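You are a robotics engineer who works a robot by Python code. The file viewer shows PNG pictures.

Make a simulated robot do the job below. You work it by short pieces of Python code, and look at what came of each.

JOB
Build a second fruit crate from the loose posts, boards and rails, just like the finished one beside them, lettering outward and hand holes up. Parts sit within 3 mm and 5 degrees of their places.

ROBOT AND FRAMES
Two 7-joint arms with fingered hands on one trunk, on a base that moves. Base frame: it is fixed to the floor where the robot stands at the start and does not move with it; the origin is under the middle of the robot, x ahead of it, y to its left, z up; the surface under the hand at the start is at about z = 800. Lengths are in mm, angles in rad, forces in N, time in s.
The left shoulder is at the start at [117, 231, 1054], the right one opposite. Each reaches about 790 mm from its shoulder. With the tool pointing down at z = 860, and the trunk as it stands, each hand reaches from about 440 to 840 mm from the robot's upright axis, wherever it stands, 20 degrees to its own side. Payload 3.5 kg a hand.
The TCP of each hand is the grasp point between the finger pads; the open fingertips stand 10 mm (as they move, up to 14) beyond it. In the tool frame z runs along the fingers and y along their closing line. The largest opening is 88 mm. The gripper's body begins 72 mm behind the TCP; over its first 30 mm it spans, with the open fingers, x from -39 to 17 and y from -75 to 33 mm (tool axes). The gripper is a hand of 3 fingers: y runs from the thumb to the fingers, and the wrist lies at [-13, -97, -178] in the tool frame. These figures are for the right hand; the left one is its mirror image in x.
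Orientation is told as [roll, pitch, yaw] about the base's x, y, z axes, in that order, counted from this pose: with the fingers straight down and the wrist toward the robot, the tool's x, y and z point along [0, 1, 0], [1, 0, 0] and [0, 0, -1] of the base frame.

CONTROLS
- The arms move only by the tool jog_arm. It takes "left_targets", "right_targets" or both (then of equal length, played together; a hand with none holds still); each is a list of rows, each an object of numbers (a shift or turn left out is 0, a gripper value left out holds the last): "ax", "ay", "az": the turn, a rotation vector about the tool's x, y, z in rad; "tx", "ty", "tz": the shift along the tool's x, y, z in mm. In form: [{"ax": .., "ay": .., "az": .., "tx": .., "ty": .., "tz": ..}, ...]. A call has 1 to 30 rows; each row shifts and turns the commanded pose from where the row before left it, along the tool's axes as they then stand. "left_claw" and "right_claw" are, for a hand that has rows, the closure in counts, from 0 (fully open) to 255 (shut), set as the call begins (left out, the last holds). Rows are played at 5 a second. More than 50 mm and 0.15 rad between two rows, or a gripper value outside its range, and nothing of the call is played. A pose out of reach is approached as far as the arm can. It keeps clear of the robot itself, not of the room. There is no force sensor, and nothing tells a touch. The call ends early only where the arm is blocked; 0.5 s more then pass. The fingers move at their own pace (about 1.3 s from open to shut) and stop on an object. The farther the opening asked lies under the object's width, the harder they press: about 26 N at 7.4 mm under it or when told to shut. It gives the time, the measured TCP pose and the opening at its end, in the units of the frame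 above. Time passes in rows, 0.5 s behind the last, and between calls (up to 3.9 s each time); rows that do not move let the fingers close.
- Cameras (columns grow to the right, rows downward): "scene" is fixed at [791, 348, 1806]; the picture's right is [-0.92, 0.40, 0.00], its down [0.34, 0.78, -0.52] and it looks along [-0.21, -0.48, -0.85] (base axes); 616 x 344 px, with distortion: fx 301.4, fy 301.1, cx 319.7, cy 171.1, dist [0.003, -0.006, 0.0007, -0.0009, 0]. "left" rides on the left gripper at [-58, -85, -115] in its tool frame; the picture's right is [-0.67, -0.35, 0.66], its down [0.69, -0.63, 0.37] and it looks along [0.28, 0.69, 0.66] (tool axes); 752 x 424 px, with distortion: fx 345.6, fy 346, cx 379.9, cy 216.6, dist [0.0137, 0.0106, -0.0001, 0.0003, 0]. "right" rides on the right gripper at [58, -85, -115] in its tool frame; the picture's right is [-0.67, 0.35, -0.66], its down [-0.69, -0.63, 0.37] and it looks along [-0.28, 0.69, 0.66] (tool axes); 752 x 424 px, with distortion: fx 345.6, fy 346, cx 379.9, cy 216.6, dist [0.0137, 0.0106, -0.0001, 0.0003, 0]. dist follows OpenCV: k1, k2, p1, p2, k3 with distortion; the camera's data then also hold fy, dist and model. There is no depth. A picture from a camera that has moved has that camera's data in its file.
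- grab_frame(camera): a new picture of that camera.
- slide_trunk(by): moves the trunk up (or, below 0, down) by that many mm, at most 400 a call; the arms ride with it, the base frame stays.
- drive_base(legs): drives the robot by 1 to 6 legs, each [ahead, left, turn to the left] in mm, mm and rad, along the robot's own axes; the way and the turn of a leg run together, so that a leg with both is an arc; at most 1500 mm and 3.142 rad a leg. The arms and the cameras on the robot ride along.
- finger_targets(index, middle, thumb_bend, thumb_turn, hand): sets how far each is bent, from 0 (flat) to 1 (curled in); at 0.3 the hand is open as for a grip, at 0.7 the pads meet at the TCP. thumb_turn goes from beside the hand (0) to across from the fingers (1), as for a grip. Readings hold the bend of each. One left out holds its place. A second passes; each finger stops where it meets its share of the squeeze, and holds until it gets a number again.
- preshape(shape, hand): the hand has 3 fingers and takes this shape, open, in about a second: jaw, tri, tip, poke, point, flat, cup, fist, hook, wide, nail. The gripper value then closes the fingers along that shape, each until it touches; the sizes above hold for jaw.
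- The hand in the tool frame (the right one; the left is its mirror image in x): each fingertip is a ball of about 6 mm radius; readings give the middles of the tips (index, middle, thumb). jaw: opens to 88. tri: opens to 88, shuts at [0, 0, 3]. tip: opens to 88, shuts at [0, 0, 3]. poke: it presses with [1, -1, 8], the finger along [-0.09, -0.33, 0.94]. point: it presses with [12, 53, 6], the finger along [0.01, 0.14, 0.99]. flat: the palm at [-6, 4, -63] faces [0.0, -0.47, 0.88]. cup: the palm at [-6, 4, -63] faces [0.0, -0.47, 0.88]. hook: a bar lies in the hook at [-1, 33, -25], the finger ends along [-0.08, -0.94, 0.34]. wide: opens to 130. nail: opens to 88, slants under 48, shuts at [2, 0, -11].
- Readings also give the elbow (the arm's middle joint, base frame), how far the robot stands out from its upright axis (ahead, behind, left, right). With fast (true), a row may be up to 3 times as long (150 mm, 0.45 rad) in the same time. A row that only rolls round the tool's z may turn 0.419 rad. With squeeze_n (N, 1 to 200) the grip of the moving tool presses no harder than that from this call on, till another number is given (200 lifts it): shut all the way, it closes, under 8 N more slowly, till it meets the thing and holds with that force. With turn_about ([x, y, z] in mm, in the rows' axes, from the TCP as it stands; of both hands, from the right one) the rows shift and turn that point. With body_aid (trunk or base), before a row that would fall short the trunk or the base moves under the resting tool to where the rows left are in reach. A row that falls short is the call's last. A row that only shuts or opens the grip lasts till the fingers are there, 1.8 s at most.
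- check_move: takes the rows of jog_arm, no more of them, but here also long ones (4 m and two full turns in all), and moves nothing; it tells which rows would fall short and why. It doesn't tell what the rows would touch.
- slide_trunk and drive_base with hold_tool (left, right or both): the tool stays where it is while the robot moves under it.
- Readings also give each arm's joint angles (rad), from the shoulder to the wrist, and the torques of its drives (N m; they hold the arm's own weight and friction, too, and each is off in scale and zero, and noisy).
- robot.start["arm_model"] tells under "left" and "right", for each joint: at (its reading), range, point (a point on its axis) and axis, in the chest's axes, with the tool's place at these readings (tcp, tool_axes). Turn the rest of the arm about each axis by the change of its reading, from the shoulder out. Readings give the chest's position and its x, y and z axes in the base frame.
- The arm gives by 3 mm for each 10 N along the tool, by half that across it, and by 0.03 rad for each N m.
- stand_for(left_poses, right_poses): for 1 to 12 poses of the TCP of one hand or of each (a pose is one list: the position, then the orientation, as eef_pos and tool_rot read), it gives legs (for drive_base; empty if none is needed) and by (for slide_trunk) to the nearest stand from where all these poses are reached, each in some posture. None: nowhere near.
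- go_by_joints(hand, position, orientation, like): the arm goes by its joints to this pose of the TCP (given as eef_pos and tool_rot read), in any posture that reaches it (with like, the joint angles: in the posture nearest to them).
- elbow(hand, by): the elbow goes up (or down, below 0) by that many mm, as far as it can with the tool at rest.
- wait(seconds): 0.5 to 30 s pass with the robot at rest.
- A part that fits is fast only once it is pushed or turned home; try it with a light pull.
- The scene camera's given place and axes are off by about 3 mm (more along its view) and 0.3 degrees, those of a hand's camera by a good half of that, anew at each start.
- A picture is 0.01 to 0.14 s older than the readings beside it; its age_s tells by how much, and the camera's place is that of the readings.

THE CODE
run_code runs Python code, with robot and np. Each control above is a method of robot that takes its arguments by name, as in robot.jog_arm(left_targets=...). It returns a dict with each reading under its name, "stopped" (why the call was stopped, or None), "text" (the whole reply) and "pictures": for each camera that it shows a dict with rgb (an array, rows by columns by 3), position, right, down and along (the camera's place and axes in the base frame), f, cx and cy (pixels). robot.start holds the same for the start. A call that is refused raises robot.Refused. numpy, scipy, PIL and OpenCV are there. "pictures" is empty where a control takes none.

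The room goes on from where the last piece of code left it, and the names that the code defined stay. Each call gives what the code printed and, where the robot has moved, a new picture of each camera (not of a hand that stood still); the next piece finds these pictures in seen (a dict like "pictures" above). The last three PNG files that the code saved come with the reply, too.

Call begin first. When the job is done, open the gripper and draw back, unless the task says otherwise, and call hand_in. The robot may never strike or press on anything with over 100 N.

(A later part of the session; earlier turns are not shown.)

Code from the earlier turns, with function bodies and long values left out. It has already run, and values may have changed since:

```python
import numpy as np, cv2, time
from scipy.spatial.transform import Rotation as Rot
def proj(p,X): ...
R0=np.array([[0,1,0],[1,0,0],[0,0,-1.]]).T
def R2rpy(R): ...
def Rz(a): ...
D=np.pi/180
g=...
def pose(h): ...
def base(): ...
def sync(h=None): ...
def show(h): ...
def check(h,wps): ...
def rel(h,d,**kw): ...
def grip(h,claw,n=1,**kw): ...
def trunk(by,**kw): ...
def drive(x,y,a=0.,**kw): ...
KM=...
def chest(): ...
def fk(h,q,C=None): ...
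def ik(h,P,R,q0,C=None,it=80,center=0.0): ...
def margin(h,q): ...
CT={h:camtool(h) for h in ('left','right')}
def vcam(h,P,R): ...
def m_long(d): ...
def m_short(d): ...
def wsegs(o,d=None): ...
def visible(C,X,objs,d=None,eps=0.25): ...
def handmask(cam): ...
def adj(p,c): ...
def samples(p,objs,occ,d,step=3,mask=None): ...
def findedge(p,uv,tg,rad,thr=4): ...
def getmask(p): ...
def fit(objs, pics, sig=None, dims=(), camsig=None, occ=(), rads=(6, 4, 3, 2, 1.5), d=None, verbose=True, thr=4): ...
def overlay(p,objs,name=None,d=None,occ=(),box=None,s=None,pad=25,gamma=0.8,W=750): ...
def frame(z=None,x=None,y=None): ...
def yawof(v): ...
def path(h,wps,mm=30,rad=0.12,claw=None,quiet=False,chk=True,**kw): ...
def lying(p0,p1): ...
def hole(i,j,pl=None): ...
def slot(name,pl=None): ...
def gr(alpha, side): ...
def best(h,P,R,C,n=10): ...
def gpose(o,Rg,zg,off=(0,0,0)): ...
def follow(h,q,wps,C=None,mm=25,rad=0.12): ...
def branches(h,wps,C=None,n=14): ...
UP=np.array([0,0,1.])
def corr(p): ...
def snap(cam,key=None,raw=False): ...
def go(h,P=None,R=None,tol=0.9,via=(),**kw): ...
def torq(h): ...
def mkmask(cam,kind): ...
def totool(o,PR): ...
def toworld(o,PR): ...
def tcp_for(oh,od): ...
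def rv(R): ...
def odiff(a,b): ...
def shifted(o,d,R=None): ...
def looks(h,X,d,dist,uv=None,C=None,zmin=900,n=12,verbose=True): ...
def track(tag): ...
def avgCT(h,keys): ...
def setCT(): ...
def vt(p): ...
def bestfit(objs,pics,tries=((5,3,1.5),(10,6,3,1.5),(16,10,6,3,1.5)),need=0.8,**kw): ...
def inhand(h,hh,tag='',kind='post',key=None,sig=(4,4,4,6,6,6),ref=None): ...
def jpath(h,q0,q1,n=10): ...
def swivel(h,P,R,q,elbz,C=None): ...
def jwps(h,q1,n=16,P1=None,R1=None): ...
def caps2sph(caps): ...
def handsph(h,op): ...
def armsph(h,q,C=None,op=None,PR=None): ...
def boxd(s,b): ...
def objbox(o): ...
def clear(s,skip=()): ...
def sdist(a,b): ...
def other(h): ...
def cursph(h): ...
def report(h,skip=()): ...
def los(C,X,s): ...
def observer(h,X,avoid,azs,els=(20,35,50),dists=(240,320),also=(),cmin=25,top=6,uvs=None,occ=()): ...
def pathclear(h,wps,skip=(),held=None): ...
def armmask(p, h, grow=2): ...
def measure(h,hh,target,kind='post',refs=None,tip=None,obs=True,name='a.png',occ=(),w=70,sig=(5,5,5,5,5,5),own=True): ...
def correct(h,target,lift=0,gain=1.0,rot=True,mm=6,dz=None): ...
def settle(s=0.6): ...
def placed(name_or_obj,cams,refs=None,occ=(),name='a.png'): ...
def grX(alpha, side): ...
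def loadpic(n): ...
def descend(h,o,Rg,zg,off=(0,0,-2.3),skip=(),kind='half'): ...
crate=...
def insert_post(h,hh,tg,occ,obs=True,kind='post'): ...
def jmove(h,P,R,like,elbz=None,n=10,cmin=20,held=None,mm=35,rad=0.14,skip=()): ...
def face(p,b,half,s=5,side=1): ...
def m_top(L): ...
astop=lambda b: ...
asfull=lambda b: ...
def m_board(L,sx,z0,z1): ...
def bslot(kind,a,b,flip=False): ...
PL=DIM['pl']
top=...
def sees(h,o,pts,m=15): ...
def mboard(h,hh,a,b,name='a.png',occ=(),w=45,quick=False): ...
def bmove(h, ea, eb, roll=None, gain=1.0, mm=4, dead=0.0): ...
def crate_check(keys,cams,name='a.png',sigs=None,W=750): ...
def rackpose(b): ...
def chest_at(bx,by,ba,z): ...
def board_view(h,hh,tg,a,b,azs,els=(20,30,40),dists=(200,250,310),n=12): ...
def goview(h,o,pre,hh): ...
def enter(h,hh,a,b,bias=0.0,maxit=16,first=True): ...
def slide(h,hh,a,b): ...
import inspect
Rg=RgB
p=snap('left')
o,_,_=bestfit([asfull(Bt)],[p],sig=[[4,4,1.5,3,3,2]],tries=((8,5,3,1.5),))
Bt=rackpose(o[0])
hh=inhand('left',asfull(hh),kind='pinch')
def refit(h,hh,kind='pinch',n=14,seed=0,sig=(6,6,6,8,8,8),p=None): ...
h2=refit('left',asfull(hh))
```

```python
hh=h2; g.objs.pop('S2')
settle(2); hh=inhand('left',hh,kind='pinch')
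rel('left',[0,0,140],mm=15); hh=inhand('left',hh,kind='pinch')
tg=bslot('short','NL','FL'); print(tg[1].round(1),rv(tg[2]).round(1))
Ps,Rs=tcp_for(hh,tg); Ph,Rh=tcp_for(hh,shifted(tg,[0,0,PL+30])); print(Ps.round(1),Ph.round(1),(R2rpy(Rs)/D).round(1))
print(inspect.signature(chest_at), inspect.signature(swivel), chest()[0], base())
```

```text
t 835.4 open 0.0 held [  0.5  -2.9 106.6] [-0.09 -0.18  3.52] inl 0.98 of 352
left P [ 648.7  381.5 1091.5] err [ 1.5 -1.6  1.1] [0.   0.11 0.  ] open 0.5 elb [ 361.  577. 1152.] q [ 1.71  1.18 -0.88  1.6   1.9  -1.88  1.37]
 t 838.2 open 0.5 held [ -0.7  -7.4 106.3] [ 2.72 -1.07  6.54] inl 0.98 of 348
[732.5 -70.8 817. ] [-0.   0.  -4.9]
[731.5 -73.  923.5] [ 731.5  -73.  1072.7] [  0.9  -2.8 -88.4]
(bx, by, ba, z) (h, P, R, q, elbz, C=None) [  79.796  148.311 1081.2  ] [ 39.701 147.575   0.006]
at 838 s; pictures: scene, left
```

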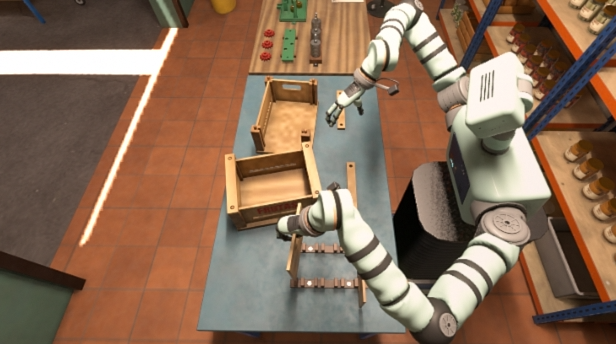

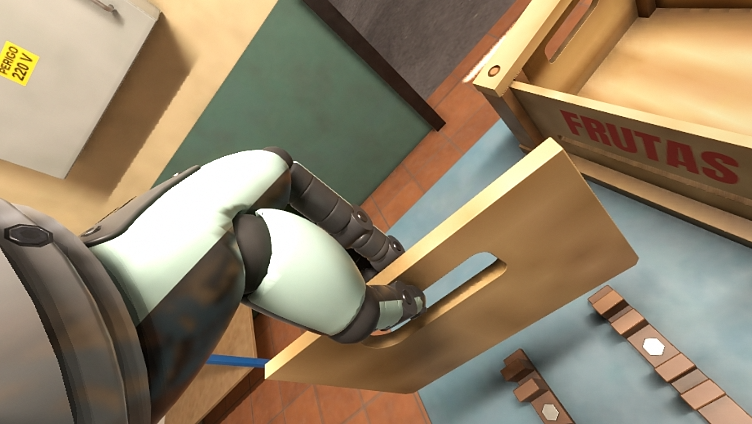

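```python
q0=np.array([1.63,0.86,-0.73,0.94,2.57,-2.08,-0.3])
for bx,by,ba in [(50,-100,-15),(50,-140,-15),(45,-100,-20),(45,-150,-20),(60,-150,-10),(60,-200,-10),(70,-220,0),(70,-280,0)]:
    C=chest_at(bx,by,ba*D,1081); out=[]
    for P in (Ph,Ps):
        q,ok=ik('left',P,Rs,q0,C,center=0.3); pts=fk('left',q,C)[2]
        out.append((ok,round(margin('left',q),2),q.round(2).tolist(),pts[3].round(0).tolist(),round(clear(armsph('left',q,C,op=5)[-30:])[0])))
    print(bx,by,ba); [print('   ',o) for o in out]
print(KM['left']['rg'])
```

```text
50 -100 -15
    (False, np.float64(0.43), [1.87, 0.18, 0.6, 0.46, 1.17, -2.27, -0.37], [449.0, 81.0, 1129.0], 155)
    (False, np.float64(0.29), [1.69, 0.2, 0.04, 0.32, 1.49, -1.86, -0.69], [452.0, 88.0, 1075.0], 63)
50 -140 -15
    (False, np.float64(0.11), [1.98, 0.32, 0.63, 0.15, 1.06, -2.1, -0.57], [444.0, 73.0, 1173.0], 184)
    (True, np.float64(0.29), [1.67, 0.31, -0.25, 0.33, 1.81, -1.87, -0.72], [455.0, 73.0, 1077.0], 63)
45 -100 -20
    (False, np.float64(0.15), [1.98, 0.26, 0.61, 0.18, 1.04, -2.04, -0.55], [439.0, 92.0, 1168.0], 181)
    (False, np.float64(0.43), [1.62, 0.19, 0.13, 0.46, 1.43, -1.94, -0.61], [446.0, 91.0, 1054.0], 64)
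45 -150 -20
    (False, np.float64(0.11), [1.97, 0.35, 0.62, 0.14, 1.06, -2.1, -0.59], [440.0, 69.0, 1173.0], 185)
    (False, np.float64(0.06), [1.77, 0.3, -0.07, 0.1, 1.62, -1.83, -0.87], [449.0, 53.0, 1108.0], 63)
60 -150 -10
    (False, np.float64(0.06), [2.02, 0.34, 0.59, 0.09, 1.11, -2.13, -0.59], [450.0, 64.0, 1188.0], 197)
    (True, np.float64(0.55), [1.56, 0.38, -0.33, 0.59, 1.93, -1.91, -0.57], [462.0, 92.0, 1046.0], 55)
60 -200 -10
    (False, np.float64(0.15), [1.95, 0.39, 0.67, 0.18, 1.13, -2.27, -0.54], [455.0, 37.0, 1171.0], 184)
    (True, np.float64(0.59), [1.51, 0.47, -0.31, 0.62, 1.99, -1.99, -0.57], [459.0, 71.0, 1041.0], 54)
70 -220 0
    (True, np.float64(0.36), [1.84, 0.51, -0.19, 0.39, 2.09, -2.32, -0.37], [469.0, 37.0, 1146.0], 167)
    (True, np.float64(0.71), [1.45, 0.54, -0.35, 0.75, 2.08, -2.01, -0.52], [462.0, 76.0, 1030.0], 47)
70 -280 0
    (False, np.float64(0.04), [1.96, 0.56, 0.36, 0.08, 1.48, -2.35, -0.6], [456.0, -4.0, 1189.0], 196)
    (True, np.float64(0.65), [1.44, 0.61, -0.3, 0.68, 2.13, -2.11, -0.58], [458.0, 40.0, 1036.0], 55)
[[-1.152  2.967]
 [-0.401  2.566]
 [-2.566  2.566]
 [ 0.035  2.513]
 [-2.862  2.862]
 [-2.862  2.862]
 [-3.002  3.002]]
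at 838 s; pictures: none, as the robot has not moved
```

```python
print(chest_at(0,0,-20,1081)[0],chest_at(0,0,-20,1081)[1].round(2))
for bx,by,ba in [(50,-100,-15),(50,-140,-15),(50,-180,-15),(45,-100,-20),(45,-150,-20),(60,-200,-10),(80,-220,0)]:
    C=chest_at(bx,by,ba,1081); out=[]
    for P in (Ph,Ps):
        q,ok=ik('left',P,Rs,q0,C,center=0.3); pts=fk('left',q,C)[2]
        out.append((ok,round(margin('left',q),2),q.round(2).tolist(),pts[3].round(0).tolist(),round(clear(armsph('left',q,C,op=5)[-30:])[0])))
    print(bx,by,ba); [print('   ',o) for o in out]
```

```text
[  40.088  -14.591 1081.   ] [[ 0.92  0.34  0.21]
 [-0.33  0.94 -0.08]
 [-0.23  0.    0.97]]
50 -100 -15
    (True, np.float64(0.59), [1.63, 0.78, -0.44, 0.87, 2.27, -2.1, -0.11], [510.0, 134.0, 1105.0], 111)
    (True, np.float64(0.79), [1.3, 0.75, -0.43, 1.06, 2.08, -1.81, -0.33], [496.0, 161.0, 1010.0], 27)
50 -140 -15
    (True, np.float64(0.5), [1.6, 0.87, -0.44, 0.91, 2.36, -2.14, -0.12], [505.0, 122.0, 1104.0], 113)
    (True, np.float64(0.72), [1.25, 0.83, -0.39, 1.09, 2.14, -1.85, -0.35], [489.0, 146.0, 1009.0], 28)
50 -180 -15
    (True, np.float64(0.43), [1.57, 0.95, -0.45, 0.91, 2.44, -2.18, -0.15], [499.0, 106.0, 1105.0], 119)
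    (True, np.float64(0.66), [1.2, 0.89, -0.36, 1.09, 2.2, -1.9, -0.38], [482.0, 129.0, 1010.0], 30)
45 -100 -20
    (True, np.float64(0.52), [1.55, 0.94, -0.45, 0.99, 2.34, -2.07, -0.08], [518.0, 145.0, 1100.0], 102)
    (True, np.float64(0.74), [1.2, 0.89, -0.39, 1.16, 2.12, -1.78, -0.3], [502.0, 169.0, 1008.0], 27)
45 -150 -20
    (True, np.float64(0.42), [1.5, 1.05, -0.44, 1.01, 2.44, -2.12, -0.11], [509.0, 127.0, 1100.0], 108)
    (True, np.float64(0.66), [1.13, 0.97, -0.34, 1.18, 2.2, -1.84, -0.34], [491.0, 149.0, 1007.0], 27)
60 -200 -10
    (True, np.float64(0.45), [1.62, 0.85, -0.44, 0.83, 2.42, -2.22, -0.17], [493.0, 92.0, 1109.0], 127)
    (True, np.float64(0.67), [1.27, 0.8, -0.38, 1.03, 2.19, -1.93, -0.41], [477.0, 115.0, 1012.0], 32)
80 -220 0
    (True, np.float64(0.57), [1.76, 0.58, -0.34, 0.6, 2.28, -2.3, -0.26], [479.0, 61.0, 1125.0], 151)
    (True, np.float64(0.74), [1.41, 0.58, -0.4, 0.86, 2.12, -1.99, -0.47], [467.0, 91.0, 1021.0], 40)
at 838 s; pictures: none, as the robot has not moved
```

```python
trunk(55)
P,R=pose('left'); print(P)
b=base(); Pt=np.array([b[0]+640,b[1]+231,P[2]]); Rt=Rz(15*D)@Rs
print(pathclear('left',[(Pt,Rt)],held=hh))
path('left',[(Pt,Rt)],mm=20,rad=0.08); settle(0.5)
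hh=inhand('left',hh,kind='pinch')
```

```text
trunk [-219.0, 236.0] chest [  58.851  147.377 1140.3  ]
[ 650.244  383.108 1143.9  ]
path clear 121 (crate), other arm 238
121.0643500020175
left P [ 676.7  378.8 1146.5] err [-3.   0.3  2.6] [-0.18 -0.11 -0.2 ] open 0.2 elb [ 393.  495. 1201.] q [ 1.67  0.82 -0.64  0.7   2.42 -2.06 -0.26]
 t 847.0 open 0.2 held [ -0.5  -6.6 106.6] [ 2.24 -0.75  7.1 ] inl 0.97 of 346
at 847 s; pictures: scene, right, left
```

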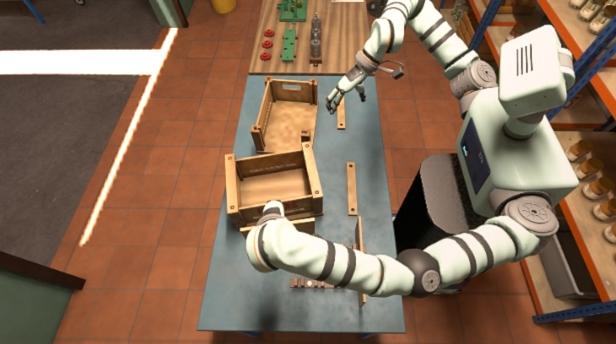

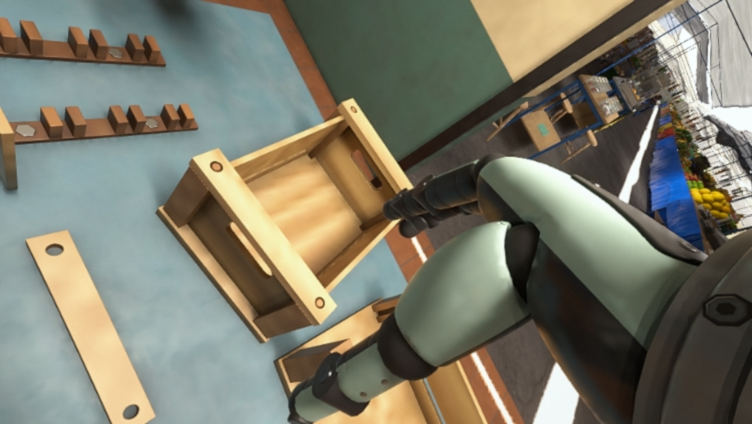

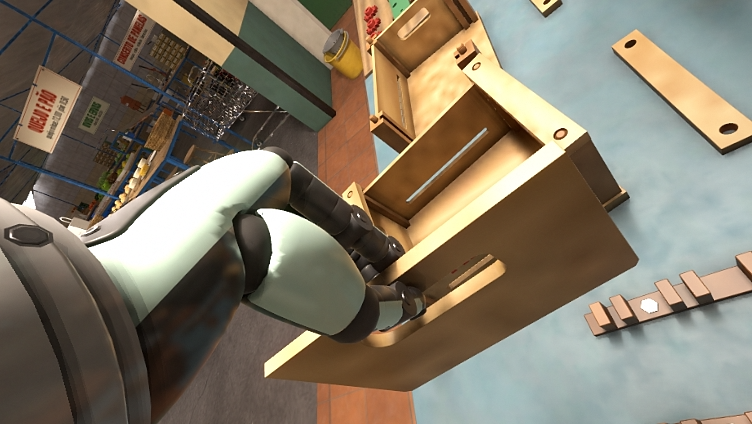

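```python
drive(25,-125,0.); b=base(); drive(b[0],b[1],-18*D); drive(52,-125,-18*D)
hh=inhand('left',hh,kind='pinch'); show('left'); show('right'); report('left'); report('right')
Ph,Rh=tcp_for(hh,shifted(tg,[0,0,PL+32])); print(Ph, check('left',[(Ph+40*UP,Rh),(Ph,Rh),tcp_for(hh,tg)]))
pathclear('left',[(Ph+40*UP,Rh),(Ph,Rh)],held=hh)
```

```text
base [  26.294 -121.23     0.007]
base [  21.579 -123.668   -0.317]
base [  56.736 -122.183   -0.313]
 t 854.7 open 0.7 held [ -0.4  -6.1 106.6] [ 2.04 -0.57  5.42] inl 0.99 of 352
left P [ 734.9 -104.3 1145.3] err [0. 0. 0.] [0. 0. 0.] open 0.7 elb [ 496.   98. 1201.] q [ 1.67  0.82 -0.64  0.7   2.42 -2.06 -0.26]
right P [ 468.9 -378.2 1175.2] err [0. 0. 0.] [0. 0. 0.] open 81.3 elb [ 180. -609. 1293.] q [ 2.03  1.26 -1.23  1.98  2.11 -1.54  1.28]
left clear 197 (FL), other arm 294
right clear 232 (NR), other arm 294
[ 731.998  -73.001 1074.944] every row is in reach
left fingertips at the last pose, as now bent (base frame): [[630.0, -366.0, 921.0], [642.0, -373.0, 922.0], [641.0, -354.0, 922.0]]
path clear 17 (NL), other arm 295
at 855 s; pictures: scene, right, left
```

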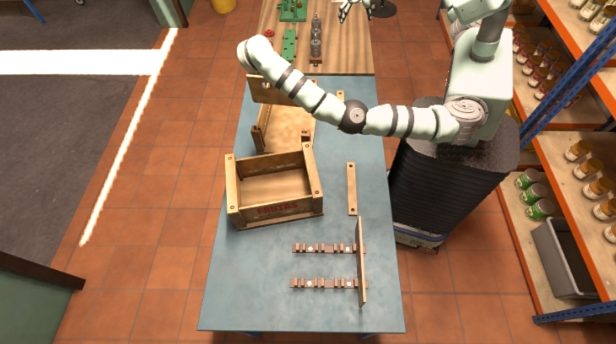

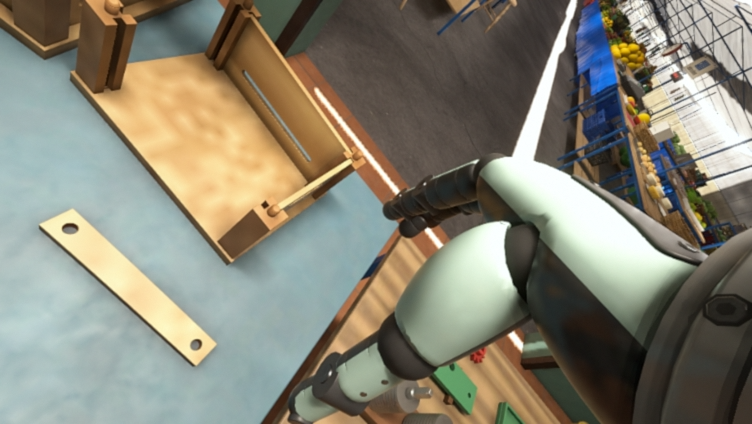

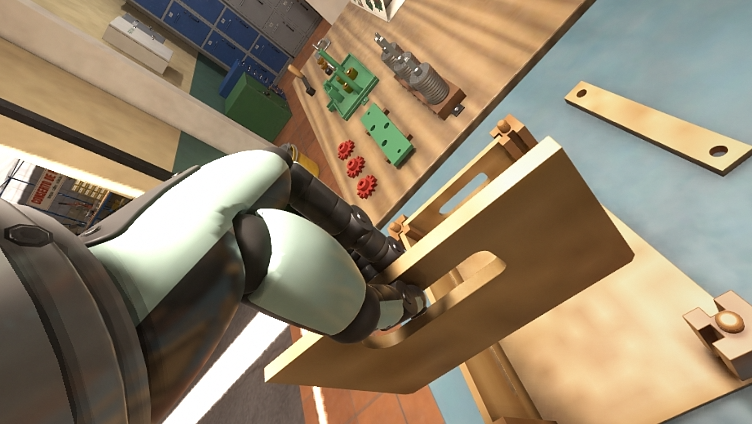

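```python
go('left',Ph,Rh,via=[(Ph+40*UP,Rh)],mm=15,rad=0.06); report('left')
cand=board_view('right',hh,tg,'NL','FL',azs=(-5,5,15,25,35))
```

```text
left P [ 731.2  -73.  1075.4] err [-0.8  0.   0.5] [-0.28 -0.05 -0.25] open 0.7 elb [ 494.  144. 1146.] q [ 1.44  0.91 -0.59  0.94  2.35 -1.92 -0.29]
left clear 133 (FL), other arm 324
0 -5 40 200 81 36 [ 623.   -2. 1005.] [ 0.8   1.33 -0.59  2.36  0.98 -1.76  1.73] [ 487.  -49. 1065.]
1 -5 40 200 89 43 [ 627.   -2. 1016.] [ 0.59  1.2  -0.4   2.4   0.73 -1.75  1.8 ] [ 487.  -49. 1065.]
2 -5 20 200 105 55 [ 581. -127.  968.] [ 1.16  0.89 -1.24  2.31  0.85 -2.09 -0.17] [ 453.  -46. 1005.]
3 5 40 200 95 38 [608.  -3. 999.] [ 0.9   1.24 -0.71  2.4   1.14 -2.19  2.2 ] [ 487.  -76. 1065.]
at 859 s; pictures: scene, left
```

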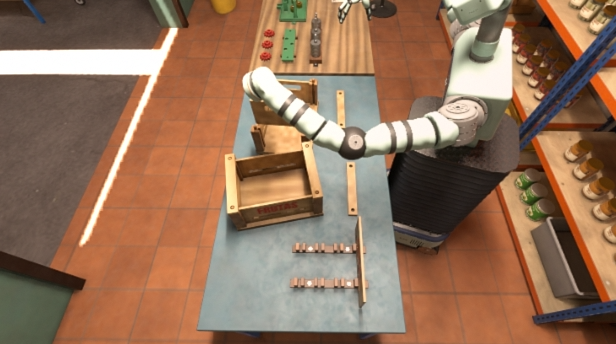

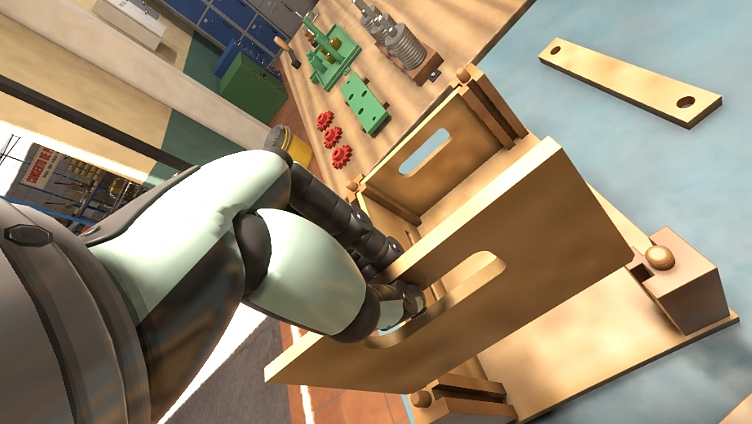

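```python
c0=cand
cand=board_view('right',hh,tg,'NL','FL',azs=(2,8,15,22),els=(12,20,28),dists=(170,200,230))
```

```text
0 2 12 200 92 63 [ 583. -140.  966.] [ 1.13  0.83 -1.21  2.27  0.73 -2.06  0.13] [444. -69. 978.]
1 2 12 170 108 51 [ 604. -137.  921.] [ 1.17  0.79 -1.33  2.1   0.83 -2.07 -0.26] [474. -68. 972.]
2 2 12 230 92 82 [ 553. -141.  973.] [ 1.18  0.8  -1.27  2.35  0.84 -2.25  0.29] [415. -70. 985.]
3 2 12 200 108 66 [ 574. -138.  927.] [ 1.23  0.77 -1.4   2.19  0.95 -2.23 -0.09] [444. -69. 978.]
4 2 12 200 108 56 [ 585. -133.  962.] [ 1.24  0.78 -1.41  2.2   0.84 -2.32  0.12] [444. -69. 978.]
5 15 12 200 106 49 [577. -23. 992.] [ 0.53  0.69 -0.71  2.39  0.02 -2.29  1.66] [ 451. -113.  978.]
6 2 12 230 108 77 [ 556. -134.  968.] [ 1.3   0.74 -1.47  2.27  1.04 -2.54  0.35] [415. -70. 985.]
7 2 12 230 108 86 [ 545. -139.  934.] [ 1.3   0.74 -1.48  2.26  1.11 -2.41  0.14] [415. -70. 985.]
at 859 s; pictures: none, as the robot has not moved
```

```python
goview('right',c0[2],[-50,-60,100],hh)
hh=mboard('left',hh,'NL','FL',occ=[crate])
```

```text
own ik fails at 0
Traceback (most recent call last):
  File "code132", line 1, in <module>
    goview('right',c0[2],[-50,-60,100],hh)
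    ~~~~~~^^^^^^^^^^^^^^^^^^^^^^^^^^^^^^^^
  File "code107", line 7, in goview
    if not c or c<25: raise RuntimeError('too close')
                      ^^^^^^^^^^^^^^^^^^^^^^^^^^^^^^^
RuntimeError: too close
at 859 s; pictures: none, as the robot has not moved
```

```python
o=c0[2]; sync()
g.objs['held']=toworld(hh,pose('left'))
for pre in ([0,-60,100],[-20,-100,60],[0,-120,100],[-30,-60,40],[0,0,0]):
    print(pre,pathclear('right',[(o['P']+pre,o['R']),(o['P'],o['R'])]), check('right',[(o['P']+pre,o['R']),(o['P'],o['R'])])[:60])
g.objs.pop('held'); print((R2rpy(o['R'])/D).round(0))
```

```text
own ik fails at 0
[0, -60, 100] None right hand would fall short: row 4, 5, 6 (row 4: the arm wou
own ik fails at 0
[-20, -100, 60] None right hand would fall short: row 5, 6 (row 5: the arm would 
own ik fails at 0
[0, -120, 100] None right hand would fall short: row 5, 6 (row 5: the arm would 
own ik fails at 0
[-30, -60, 40] None right hand would fall short: row 4, 5, 6 (row 4: the arm wou
own ik fails at 0
[0, 0, 0] None right hand would fall short: row 4, 5, 6 (row 4: the arm wou
[ 96.  59. -78.]
at 863 s; pictures: scene
```

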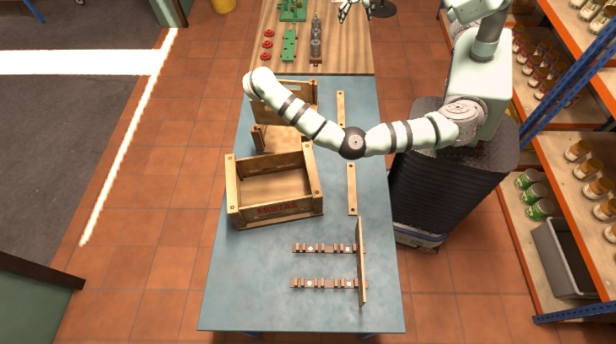

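```python
print(check('right',[(o['P'],o['R'])]))
g.objs['held']=toworld(hh,pose('left'))
P0,R0r=g.cmd['right']
def slerp(Ra,Rb,t): return Rot.from_rotvec(t*Rot.from_matrix(Rb@Ra.T).as_rotvec()).as_matrix()@Ra
for oo,nm in ((c0[2],'c02'),(cand[0],'cand0'),(cand[1],'cand1')):
  for via in ([600,-330,1100],[620,-280,1070],[600,-250,1040]):
    w=[(np.array(via,float),slerp(R0r,oo['R'],0.6)),(oo['P']+[0,-40,50],oo['R']),(oo['P'],oo['R'])]
    print(nm,via,pathclear('right',w),check('right',w)[:90].replace('\n',' '))
g.objs.pop('held')
```

```text
right hand would fall short: row 4, 5 (row 4: the arm would meet the robot's body; short by 14.0 mm and 0.105 rad; another posture of the arm reaches the last pose; with body_aid the robot looks for a place from which the rows are in reach)
right fingertips at the last pose, as now bent (base frame): [[473.0, -380.0, 928.0], [478.0, -369.0, 921.0], [484.0, -325.0, 1012.0]]
own ik fails at 0
c02 [600, -330, 1100] None right hand would fall short: row 5, 6 (row 5: the arm would meet the robot's body; short b
own ik fails at 1
c02 [620, -280, 1070] None right hand would fall short: row 5, 6 (row 5: the arm would meet the robot's body; short b
own ik fails at 1
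c02 [600, -250, 1040] None right hand would fall short: row 5, 6 (row 5: the arm would meet the robot's body; short b
own ik fails at 1
cand0 [600, -330, 1100] None right hand would fall short: row 5, 6 (row 5: the arm would meet the robot's body; short b
own ik fails at 1
cand0 [620, -280, 1070] None right hand would fall short: row 5, 6 (row 5: the arm would meet the robot's body; short b
own ik fails at 1
cand0 [600, -250, 1040] None right hand would fall short: row 5, 6 (row 5: the arm would meet the robot's body; short b
own ik fails at 0
cand1 [600, -330, 1100] None right hand would fall short: row 5, 6 (row 5: the arm would meet the robot's body; short b
own ik fails at 1
cand1 [620, -280, 1070] None right hand would fall short: row 5, 6 (row 5: the arm would meet the robot's body; short b
own ik fails at 1
cand1 [600, -250, 1040] None right hand would fall short: row 5, 6 (row 5: the arm would meet the robot's body; short b
at 871 s; pictures: scene
```

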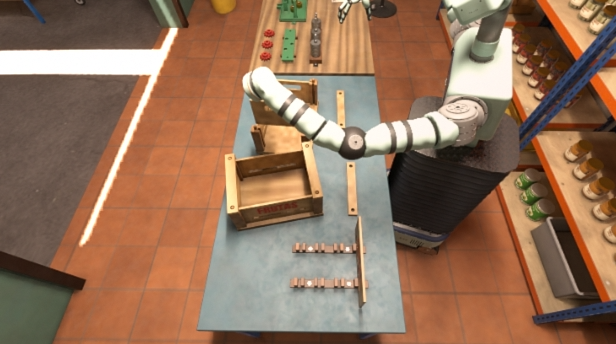

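```python
cand=board_view('right',hh,tg,'NL','FL',azs=(25,35,45,60),els=(18,28,40),dists=(180,230,290),n=14)
for i,oo in enumerate(cand[:14]):
    print(i,check('right',[(oo['P']+[-20,-50,80],oo['R']),(oo['P'],oo['R'])])[:100].replace('\n',' '))
```

```text
at 871 s; pictures: none, as the robot has not moved
```

```python
def findview(h,pts,avoid,box,n=30000,seed=0,yaw=(-40,110),pitch=(-60,25),roll=(-40,50),cmin=35,occ=(),top=8,score=None,m=18,q2min=0.95):
    rng=np.random.default_rng(seed); pts=np.array(pts,float); hm=cv2.dilate(handmask(h).astype(np.uint8),np.ones((2*m+1,2*m+1),np.uint8))>0
    hs=handsph(h,g.st[h+'_opening']); C=chest(); q0=np.array(g.st[h+'_joint angles']); pre=[]
    p0=vcam(h,np.zeros(3),np.eye(3))
    Ps=rng.uniform(box[0],box[1],(n,3)); E=np.c_[rng.uniform(*roll,n),rng.uniform(*pitch,n),rng.uniform(*yaw,n)]
    Rs_=Rot.from_euler('xyz',E,degrees=True).as_matrix()@R0
    X=np.einsum('nji,nkj->nki',Rs_,pts[None]-Ps[:,None]); uv=proj(p0,X.reshape(-1,3)).reshape(n,-1,2)
    ok=np.isfinite(uv).all((1,2)); uv=np.nan_to_num(uv); ok&=((uv[...,0]>35)&(uv[...,0]<717)&(uv[...,1]>30)&(uv[...,1]<394)).all(1)
    ui=np.clip(uv.astype(int),0,[751,423]); ok&=~hm[ui[...,1],ui[...,0]].any(1)
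    for i in np.where(ok)[0]:
        P,R=Ps[i],Rs_[i]; cam=P+R@CT[h][0]
        sc=np.linalg.norm(pts-cam,axis=1).mean() if score is None else score(cam)
        pre.append((sc,P,R,cam,E[i]))
    pre.sort(key=lambda a:a[0]); out=[]
    for sc,P,R,cam,e in pre:
        s=hs.copy(); s[:,:3]=s[:,:3]@R.T+P
        if clear(s)[0]<cmin or sdist(s,avoid)<cmin+10: continue
        if min(los(cam,Y,avoid) for Y in pts)<5: continue
        if len(occ) and not visible(cam,pts,occ).all(): continue
        q,k=ik(h,P,R,q0,C,center=0.1)
        if not k or margin(h,q)<0.15 or q[1]<q2min: continue
        s=armsph(h,q,C); c=min(clear(s)[0],sdist(s,avoid)-10)
        if c<cmin: continue
        out.append(dict(P=P,R=R,q=q,c=c,cam=cam))
        print(len(out)-1,'score %d clear %d'%(sc,c),'P',P.round(0),'rpy',e.round(0),'cam',cam.round(0),q.round(2))
        if len(out)>=top: break
    return out
Ps,Rs=tcp_for(hh,tg); qs_,_=ik('left',Ps,Rs,g.st['left_joint angles'])
avoid=np.vstack([cursph('left'),armsph('left',qs_,op=40)])
g.objs['held']=toworld(hh,pose('left'))
pts=[top('NL'),top('FL'),top('NL')+30*UP,top('FL')+30*UP]
cand=findview('right',pts,avoid,([480,-380,950],[720,-120,1130]),n=60000,score=lambda c: np.linalg.norm(c-top('NL'))*0.5+np.linalg.norm(c-top('FL'))*0.5+0.6*abs(c[1]+70))
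g.objs.pop('held')
```

```text
0 score 536 clear 76 P [ 513. -247. 1009.] rpy [39.  6.  1.] cam [ 444. -274. 1143.] [ 1.53  0.95 -1.25  1.95  1.57 -0.86  1.6 ]
1 score 545 clear 81 P [ 552. -261. 1035.] rpy [41. -4. -5.] cam [ 457. -284. 1153.] [ 1.49  0.96 -1.18  1.93  1.29 -0.8   1.72]
2 score 547 clear 59 P [ 519. -278. 1015.] rpy [ 46.  14. -32.] cam [ 454. -284. 1154.] [ 1.5   1.   -1.21  2.13  1.24 -1.19  2.6 ]
3 score 554 clear 90 P [ 527. -274. 1049.] rpy [ 44.   0. -25.] cam [ 437. -270. 1174.] [ 1.53  1.   -1.17  2.15  1.15 -1.2   2.44]
4 score 557 clear 103 P [ 579. -237. 1085.] rpy [-38. -43.  85.] cam [ 454. -324. 1067.] [ 1.67  0.97 -1.5   1.79  0.96  0.25  0.09]
5 score 557 clear 69 P [ 559. -270. 1050.] rpy [ 49.  24. -19.] cam [ 517. -305. 1193.] [ 1.65  0.96 -1.29  1.78  1.81 -0.92  1.94]
6 score 558 clear 149 P [ 520. -241. 1110.] rpy [ 35.  12. -16.] cam [ 463. -241. 1253.] [ 1.9   0.95 -1.31  1.91  1.82 -1.17  2.03]
7 score 559 clear 44 P [ 529. -287. 1010.] rpy [ 46.  21. -24.] cam [ 481. -309. 1155.] [ 1.59  1.04 -1.33  1.97  1.52 -0.92  2.2 ]
at 871 s; pictures: none, as the robot has not moved
```

```python
g.objs['held']=toworld(hh,pose('left'))
cand=findview('right',pts,avoid,([480,-380,950],[720,-100,1130]),n=80000,q2min=0.5,top=16,score=lambda c: np.linalg.norm(c-top('NL'))*0.5+np.linalg.norm(c-top('FL'))*0.5+0.4*abs(c[1]+70))
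g.objs.pop('held')
for i,oo in enumerate(cand):
    print(i,check('right',[(oo['P']+[-20,-50,80],oo['R']),(oo['P'],oo['R'])])[:130].replace('\n',' '))
```

```text
0 score 335 clear 64 P [ 637. -182.  981.] rpy [ 47.  21. -30.] cam [ 587. -201. 1125.] [ 1.62  0.52 -1.32  1.44  1.4  -0.99  2.32]
1 score 341 clear 50 P [ 643. -208.  958.] rpy [ 40.   9. -12.] cam [ 576. -222. 1095.] [ 1.54  0.54 -1.27  1.35  1.48 -0.86  1.63]
2 score 349 clear 57 P [ 625. -192.  982.] rpy [ 47.  24. -38.] cam [ 579. -210. 1127.] [ 1.62  0.56 -1.32  1.54  1.37 -1.08  2.55]
3 score 351 clear 46 P [ 691. -193. 1027.] rpy [-22. -28.  56.] cam [ 546. -233. 1063.] [ 1.61  0.5  -1.25  1.3   1.29 -0.47  0.14]
4 score 352 clear 98 P [ 649. -202. 1022.] rpy [ 36.   7. -28.] cam [ 580. -187. 1159.] [ 1.73  0.53 -1.32  1.44  1.39 -1.14  2.18]
5 score 356 clear 44 P [ 693. -206.  990.] rpy [ -0. -46.  43.] cam [ 549. -257. 1008.] [ 1.5   0.53 -1.4   1.22  0.85  0.13  0.58]
6 score 356 clear 59 P [ 648. -210.  968.] rpy [41.  9. -4.] cam [ 583. -235. 1105.] [ 1.51  0.51 -1.18  1.24  1.7  -0.88  1.3 ]
7 score 361 clear 39 P [ 665. -179.  986.] rpy [-21. -47.  69.] cam [ 532. -257.  983.] [ 1.55  0.54 -1.51  1.26  0.74  0.35  0.37]
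8 score 365 clear 63 P [ 662. -207.  989.] rpy [ 49.  21. -17.] cam [ 614. -242. 1130.] [ 1.57  0.5  -1.21  1.21  1.74 -0.9   1.66]
9 score 368 clear 67 P [ 644. -203.  993.] rpy [ 47.  20. -16.] cam [ 596. -233. 1136.] [ 1.59  0.54 -1.24  1.3   1.72 -0.93  1.7 ]
10 score 368 clear 81 P [ 668. -206. 1020.] rpy [ 31. -20.   4.] cam [ 547. -223. 1113.] [ 1.51  0.57 -1.16  1.42  1.14 -0.66  1.28]
11 score 369 clear 52 P [ 627. -178.  979.] rpy [44. -5. 11.] cam [ 540. -231. 1094.] [ 1.41  0.51 -1.1   1.34  1.72 -0.7   0.87]
12 score 369 clear 48 P [ 642. -213.  962.] rpy [43. -6. -3.] cam [ 545. -243. 1077.] [ 1.41  0.59 -1.2   1.44  1.28 -0.61  1.37]
13 score 369 clear 73 P [ 663. -196. 1031.] rpy [32. -5.  1.] cam [ 570. -209. 1152.] [ 1.63  0.51 -1.17  1.28  1.55 -0.89  1.24]
14 score 369 clear 50 P [ 667. -187. 1010.] rpy [-35. -37.  76.] cam [ 531. -260. 1007.] [ 1.61  0.59 -1.48  1.38  0.85  0.1   0.2 ]
15 score 371 clear 45 P [ 675. -190. 1014.] rpy [ 14. -54.  40.] cam [ 540. -263. 1020.] [ 1.57  0.54 -1.55  1.19  0.86  0.48  0.63]
0 every row is in reach right fingertips at the last pose, as now bent (base frame): [[538.0, -460.0, 964.0], [528.0, -462.0, 954.0]
1 every row is in reach right fingertips at the last pose, as now bent (base frame): [[545.0, -475.0, 952.0], [538.0, -483.0, 942.0]
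2 every row is in reach right fingertips at the last pose, as now bent (base frame): [[517.0, -467.0, 963.0], [507.0, -467.0, 953.0]
3 every row is in reach right fingertips at the last pose, as now bent (base frame): [[588.0, -429.0, 1047.0], [594.0, -441.0, 1051.
4 every row is in reach right fingertips at the last pose, as now bent (base frame): [[544.0, -483.0, 1017.0], [535.0, -489.0, 1008.
5 every row is in reach right fingertips at the last pose, as now bent (base frame): [[580.0, -453.0, 1025.0], [585.0, -466.0, 1024.
6 every row is in reach right fingertips at the last pose, as now bent (base frame): [[552.0, -473.0, 961.0], [546.0, -481.0, 951.0]
7 every row is in reach right fingertips at the last pose, as now bent (base frame): [[556.0, -404.0, 1020.0], [563.0, -416.0, 1023.
8 every row is in reach right fingertips at the last pose, as now bent (base frame): [[559.0, -484.0, 973.0], [550.0, -488.0, 962.0]
9 every row is in reach right fingertips at the last pose, as now bent (base frame): [[544.0, -473.0, 978.0], [536.0, -477.0, 968.0]
10 every row is in reach right fingertips at the last pose, as now bent (base frame): [[571.0, -470.0, 1037.0], [569.0, -481.0, 1030.
11 every row is in reach right fingertips at the last pose, as now bent (base frame): [[548.0, -422.0, 985.0], [547.0, -432.0, 975.0]
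12 every row is in reach right fingertips at the last pose, as now bent (base frame): [[546.0, -472.0, 969.0], [542.0, -481.0, 958.0]
13 every row is in reach right fingertips at the last pose, as now bent (base frame): [[573.0, -462.0, 1036.0], [569.0, -472.0, 1027.
14 every row is in reach right fingertips at the last pose, as now bent (base frame): [[556.0, -405.0, 1036.0], [562.0, -416.0, 1042.
15 every row is in reach right fingertips at the last pose, as now bent (base frame): [[565.0, -433.0, 1054.0], [572.0, -445.0, 1051.
at 873 s; pictures: scene
```

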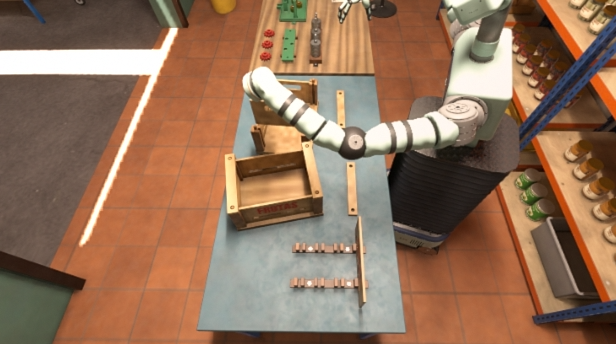

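```python
goview('right',cand[0],[-40,-50,100],hh)
hh=mboard('left',hh,'NL','FL',occ=[crate])
```

```text
path clear 65 (NR), other arm 141
right P [ 634.4 -180.5  980. ] err [-2.6  1.9 -0.5] [0.05 0.2  0.34] open 81.3 elb [ 333. -491. 1166.] q [ 1.7   0.54 -1.42  1.48  1.42 -0.92  2.37]
right clear 66 (NR), other arm 142
t 879.6 NL (along,across,up) [ 0.81  1.71 31.27] FL [ 0.8   0.53 30.97] rot [ 0.34  0.1  -0.42] inl 0.99 [(795, 847), (694, 832)] open 1.0
at 880 s; pictures: scene, right, a.png
```

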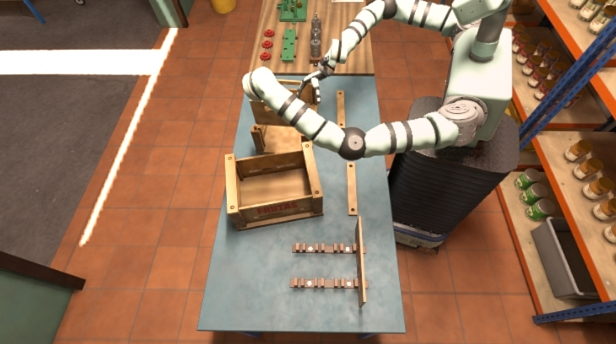

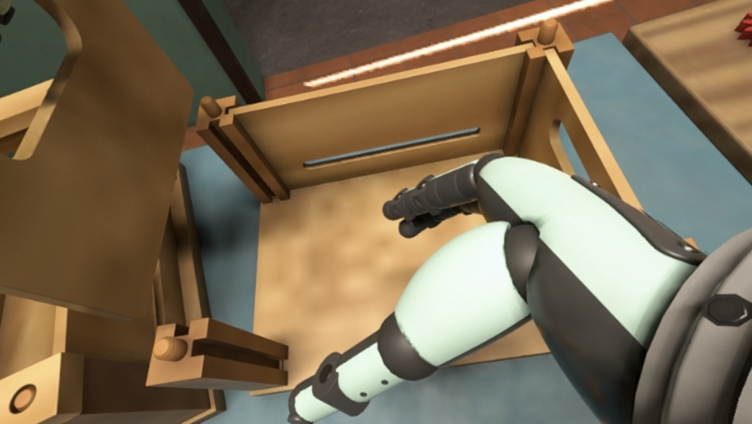

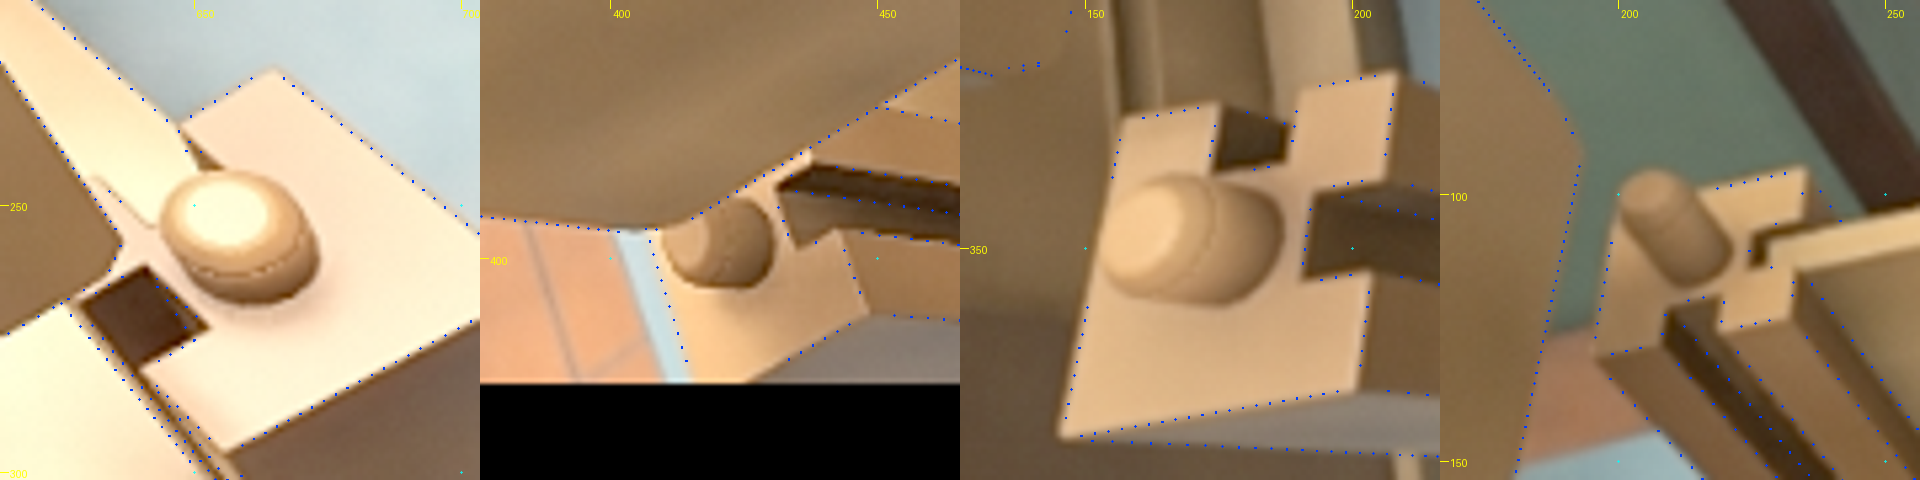

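```python
hh,ok=enter('left',hh,'NL','FL'); print(ok)
```

```text
t 883.2 NL (along,across,up) [ 0.28 -1.48 17.87] FL [ 0.13 -1.97 24.85] rot [-0.31 -2.51 -0.18] inl 0.99 [(828, 865), (707, 857)] open 2.0
t 887.0 NL (along,across,up) [-0.49  1.99  3.23] FL [-0.66 -3.82  7.7 ] rot [-1.83 -1.57 -2.12] inl 0.98 [(823, 880), (718, 832)] open 1.2
t 890.2 NL (along,across,up) [-2.37  2.71  4.15] FL [-2.54 -3.51  8.09] rot [-1.78 -1.38 -2.26] inl 0.97 [(792, 850), (704, 832)] open 1.4
t 893.4 NL (along,across,up) [-1.    0.36  3.45] FL [-1.08  1.4   8.35] rot [-1.05 -1.76  0.36] inl 0.99 [(847, 890), (677, 836)] open 1.2
t 896.9 NL (along,across,up) [-1.27 -0.59 -2.35] FL [-1.36  2.04  2.18] rot [-0.56 -1.63  0.94] inl 0.98 [(826, 888), (710, 822)] open 1.2
t 899.9 NL (along,across,up) [ 0.53 -0.26 -3.57] FL [0.38 0.98 3.31] rot [-0.55 -2.48  0.43] inl 0.98 [(850, 906), (717, 826)] open 1.2
t 903.0 NL (along,across,up) [-1.42  0.58 -3.7 ] FL [-1.58 -4.59  1.1 ] rot [-1.84 -1.7  -1.89] inl 0.97 [(829, 891), (648, 810)] open 0.1
t 906.2 NL (along,across,up) [-1.23 -1.04 -3.93] FL [-1.3   0.57  0.59] rot [-1.72 -1.63  0.56] inl 0.98 [(870, 907), (678, 822)] open 0.0
t 909.3 NL (along,across,up) [-1.61  0.78 -3.19] FL [-1.78  1.12  4.04] rot [-1.41 -2.6   0.09] inl 0.98 [(867, 896), (688, 816)] open 0.0
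t 912.6 NL (along,across,up) [ 0.29  0.25 -4.2 ] FL [0.14 0.32 2.82] rot [-1.26 -2.53 -0.  ] inl 0.96 [(854, 902), (648, 820)] open 0.0
t 915.8 NL (along,across,up) [  1.2   -0.61 -10.3 ] FL [ 1.03 -0.36 -3.1 ] rot [-1.25 -2.59  0.06] inl 0.97 [(855, 911), (666, 822)] open 0.0
both in
True
at 916 s; pictures: scene, left, a.png
```

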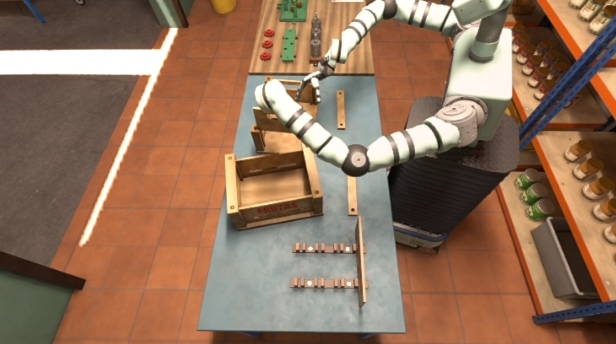

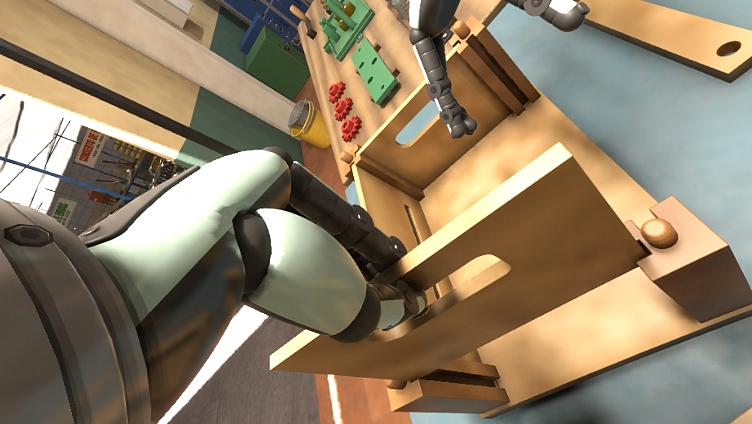

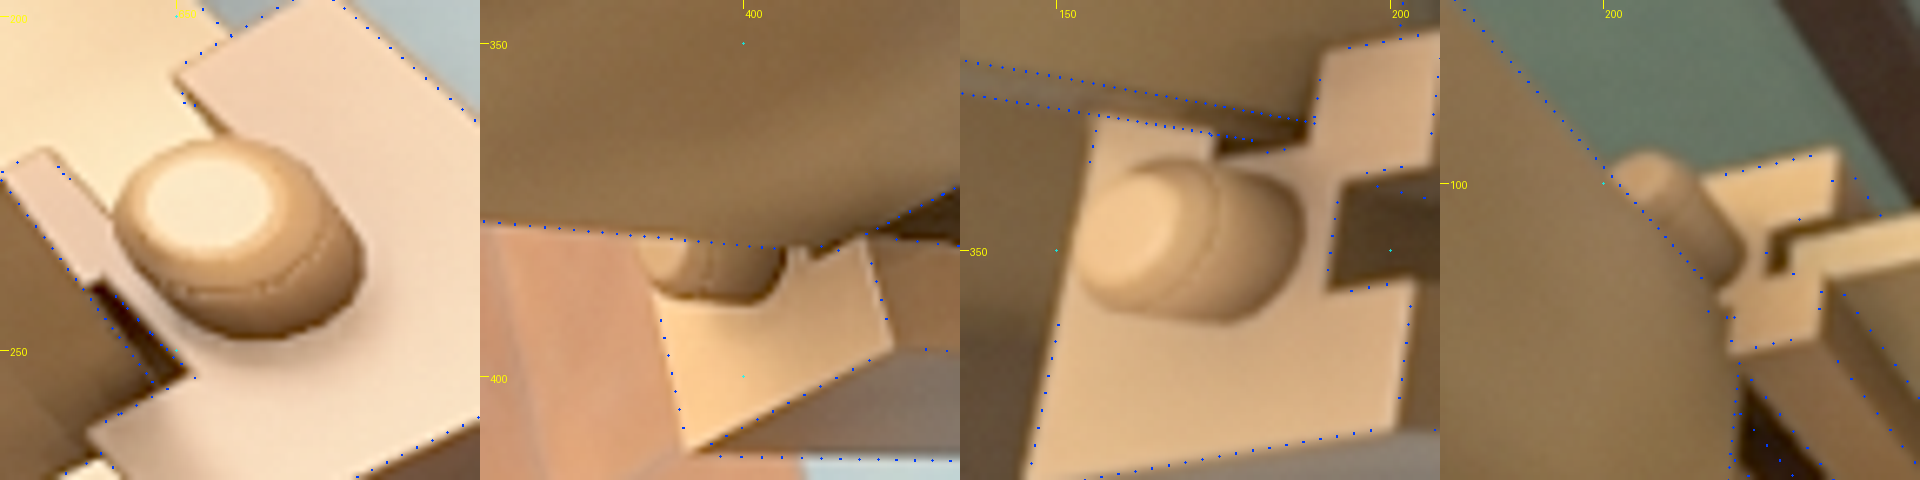

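```python
show('left'); report('left')
pathclear('left',[(g.cmd['left'][0]-112*UP,None)],skip=['NL','FL'])
res=slide('left',hh,'NL','FL'); print(type(res))
```

```text
left P [ 727.6  -69.1 1038. ] err [ 0.9 -0.6 -0.3] [-0.08 -0.08 -0.2 ] open 0.0 elb [ 483.  175. 1113.] q [ 1.27  0.96 -0.54  1.18  2.18 -1.7  -0.29]
left clear 101 (NL), other arm 134
path clear 44 (crate), other arm 95
t 919.5 NL (along,across,up) [  0.45   0.64 -13.99] FL [  0.45   0.69 -13.26] rot [-0.4  -0.26  0.02] inl 0.98 [(856, 928), (714, 830)] open 0.0
[ 0.6  -0.49 -0.62 -0.03 -0.12  0.05  0.01]
t 923.6 NL (along,across,up) [ -0.11  -0.15 -30.28] FL [ -0.11   0.76 -28.79] rot [ 0.13 -0.53  0.33] inl 0.96 [(859, 923), (723, 817)] open 0.0
[ 0.75 -0.08 -0.3   0.07 -0.01  0.    0.02]
t 927.8 NL (along,across,up) [ -0.12   0.47 -53.62] FL [ -0.12   0.87 -54.33] rot [0.23 0.25 0.14] inl 0.98 [(851, 945), (645, 721)] open 0.0
[ 1.08 -0.14 -0.34  0.21 -0.05  0.01  0.01]
t 932.1 NL (along,across,up) [ -0.04  -0.29 -83.7 ] FL [ -0.05   0.34 -85.  ] rot [0.32 0.47 0.23] inl 0.96 [(881, 973), (524, 586)] open 0.0
[ 0.89 -0.23 -0.37  0.   -0.04  0.07  0.07]
t 935.9 NL (along,across,up) [  -0.89    2.11 -108.32] FL [  -0.89    3.08 -109.16] rot [1.43 0.31 0.34] inl 0.84 [(828, 974), (472, 553)] open 0.0
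[ 0.82  0.1  -0.14  0.55  0.04  0.06  0.04]
t 939.6 NL (along,across,up) [  -0.43   -0.15 -117.78] FL [  -0.43   -0.1  -118.08] rot [0.34 0.11 0.02] inl 0.97 [(929, 1065), (472, 539)] open 0.3
[-0.05 -0.63 -1.82  0.24 -0.04 -0.1   0.01]
left clear 52 (crate), other arm 91
<class 'tuple'>
at 940 s; pictures: scene, left, a.png
```

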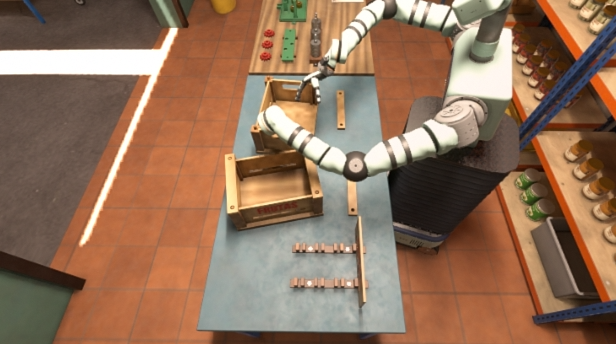

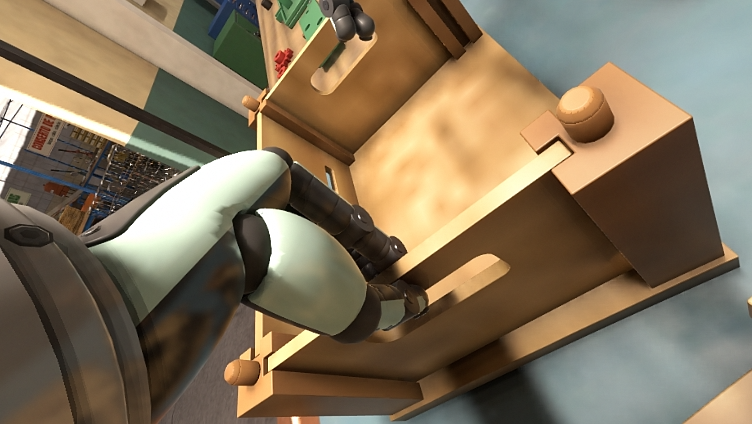

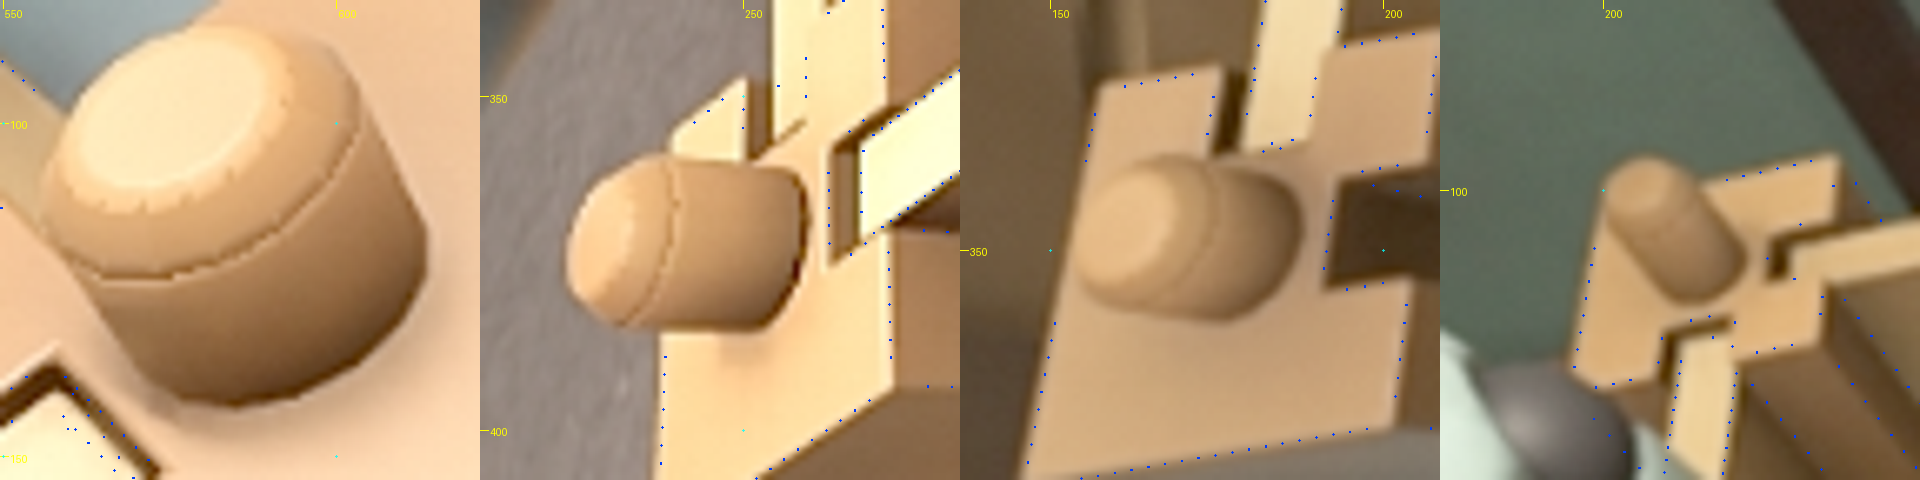

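```python
g.objs['BL']=g.cur
sync('left'); rel('left',[0,0,1],quiet=True); grip('left',140); settle(0.5)
rel('left',[0,0,110],mm=15); settle(0.5)
r=crate_check(['BL','NL','FL'],['left','right']); 
```

```text
left open 39.4 tips [[-5.5, 25.7, 4.0], [9.0, 24.5, 2.8], [0.3, -27.3, 2.1]] bend [0.51, 0.52, 0.52, 1.0]
left P [ 730.9  -73.5 1035.5] err [ 0.9  0.3 -0.8] [ 0.05  0.06 -0.  ] open 39.9 elb [ 488.  156. 1122.] q [ 1.32  0.92 -0.57  1.07  2.21 -1.78 -0.28]
BL [-0.45 -0.03  0.23] [-0.25  0.06 -0.07]
NL [0.15 0.56 1.18] [ 0.1   0.1  -0.23]
FL [0.11 0.23 0.83] [ 0.1  -0.11 -0.1 ]
[(665, 719), (566, 632)] cams [ 1.   0.2 -0.9 -0.1 -0.   0.  -0.9 -0.3 -1.1 -0.  -0.  -0.1]
at 947 s; pictures: scene, left, a.png
```

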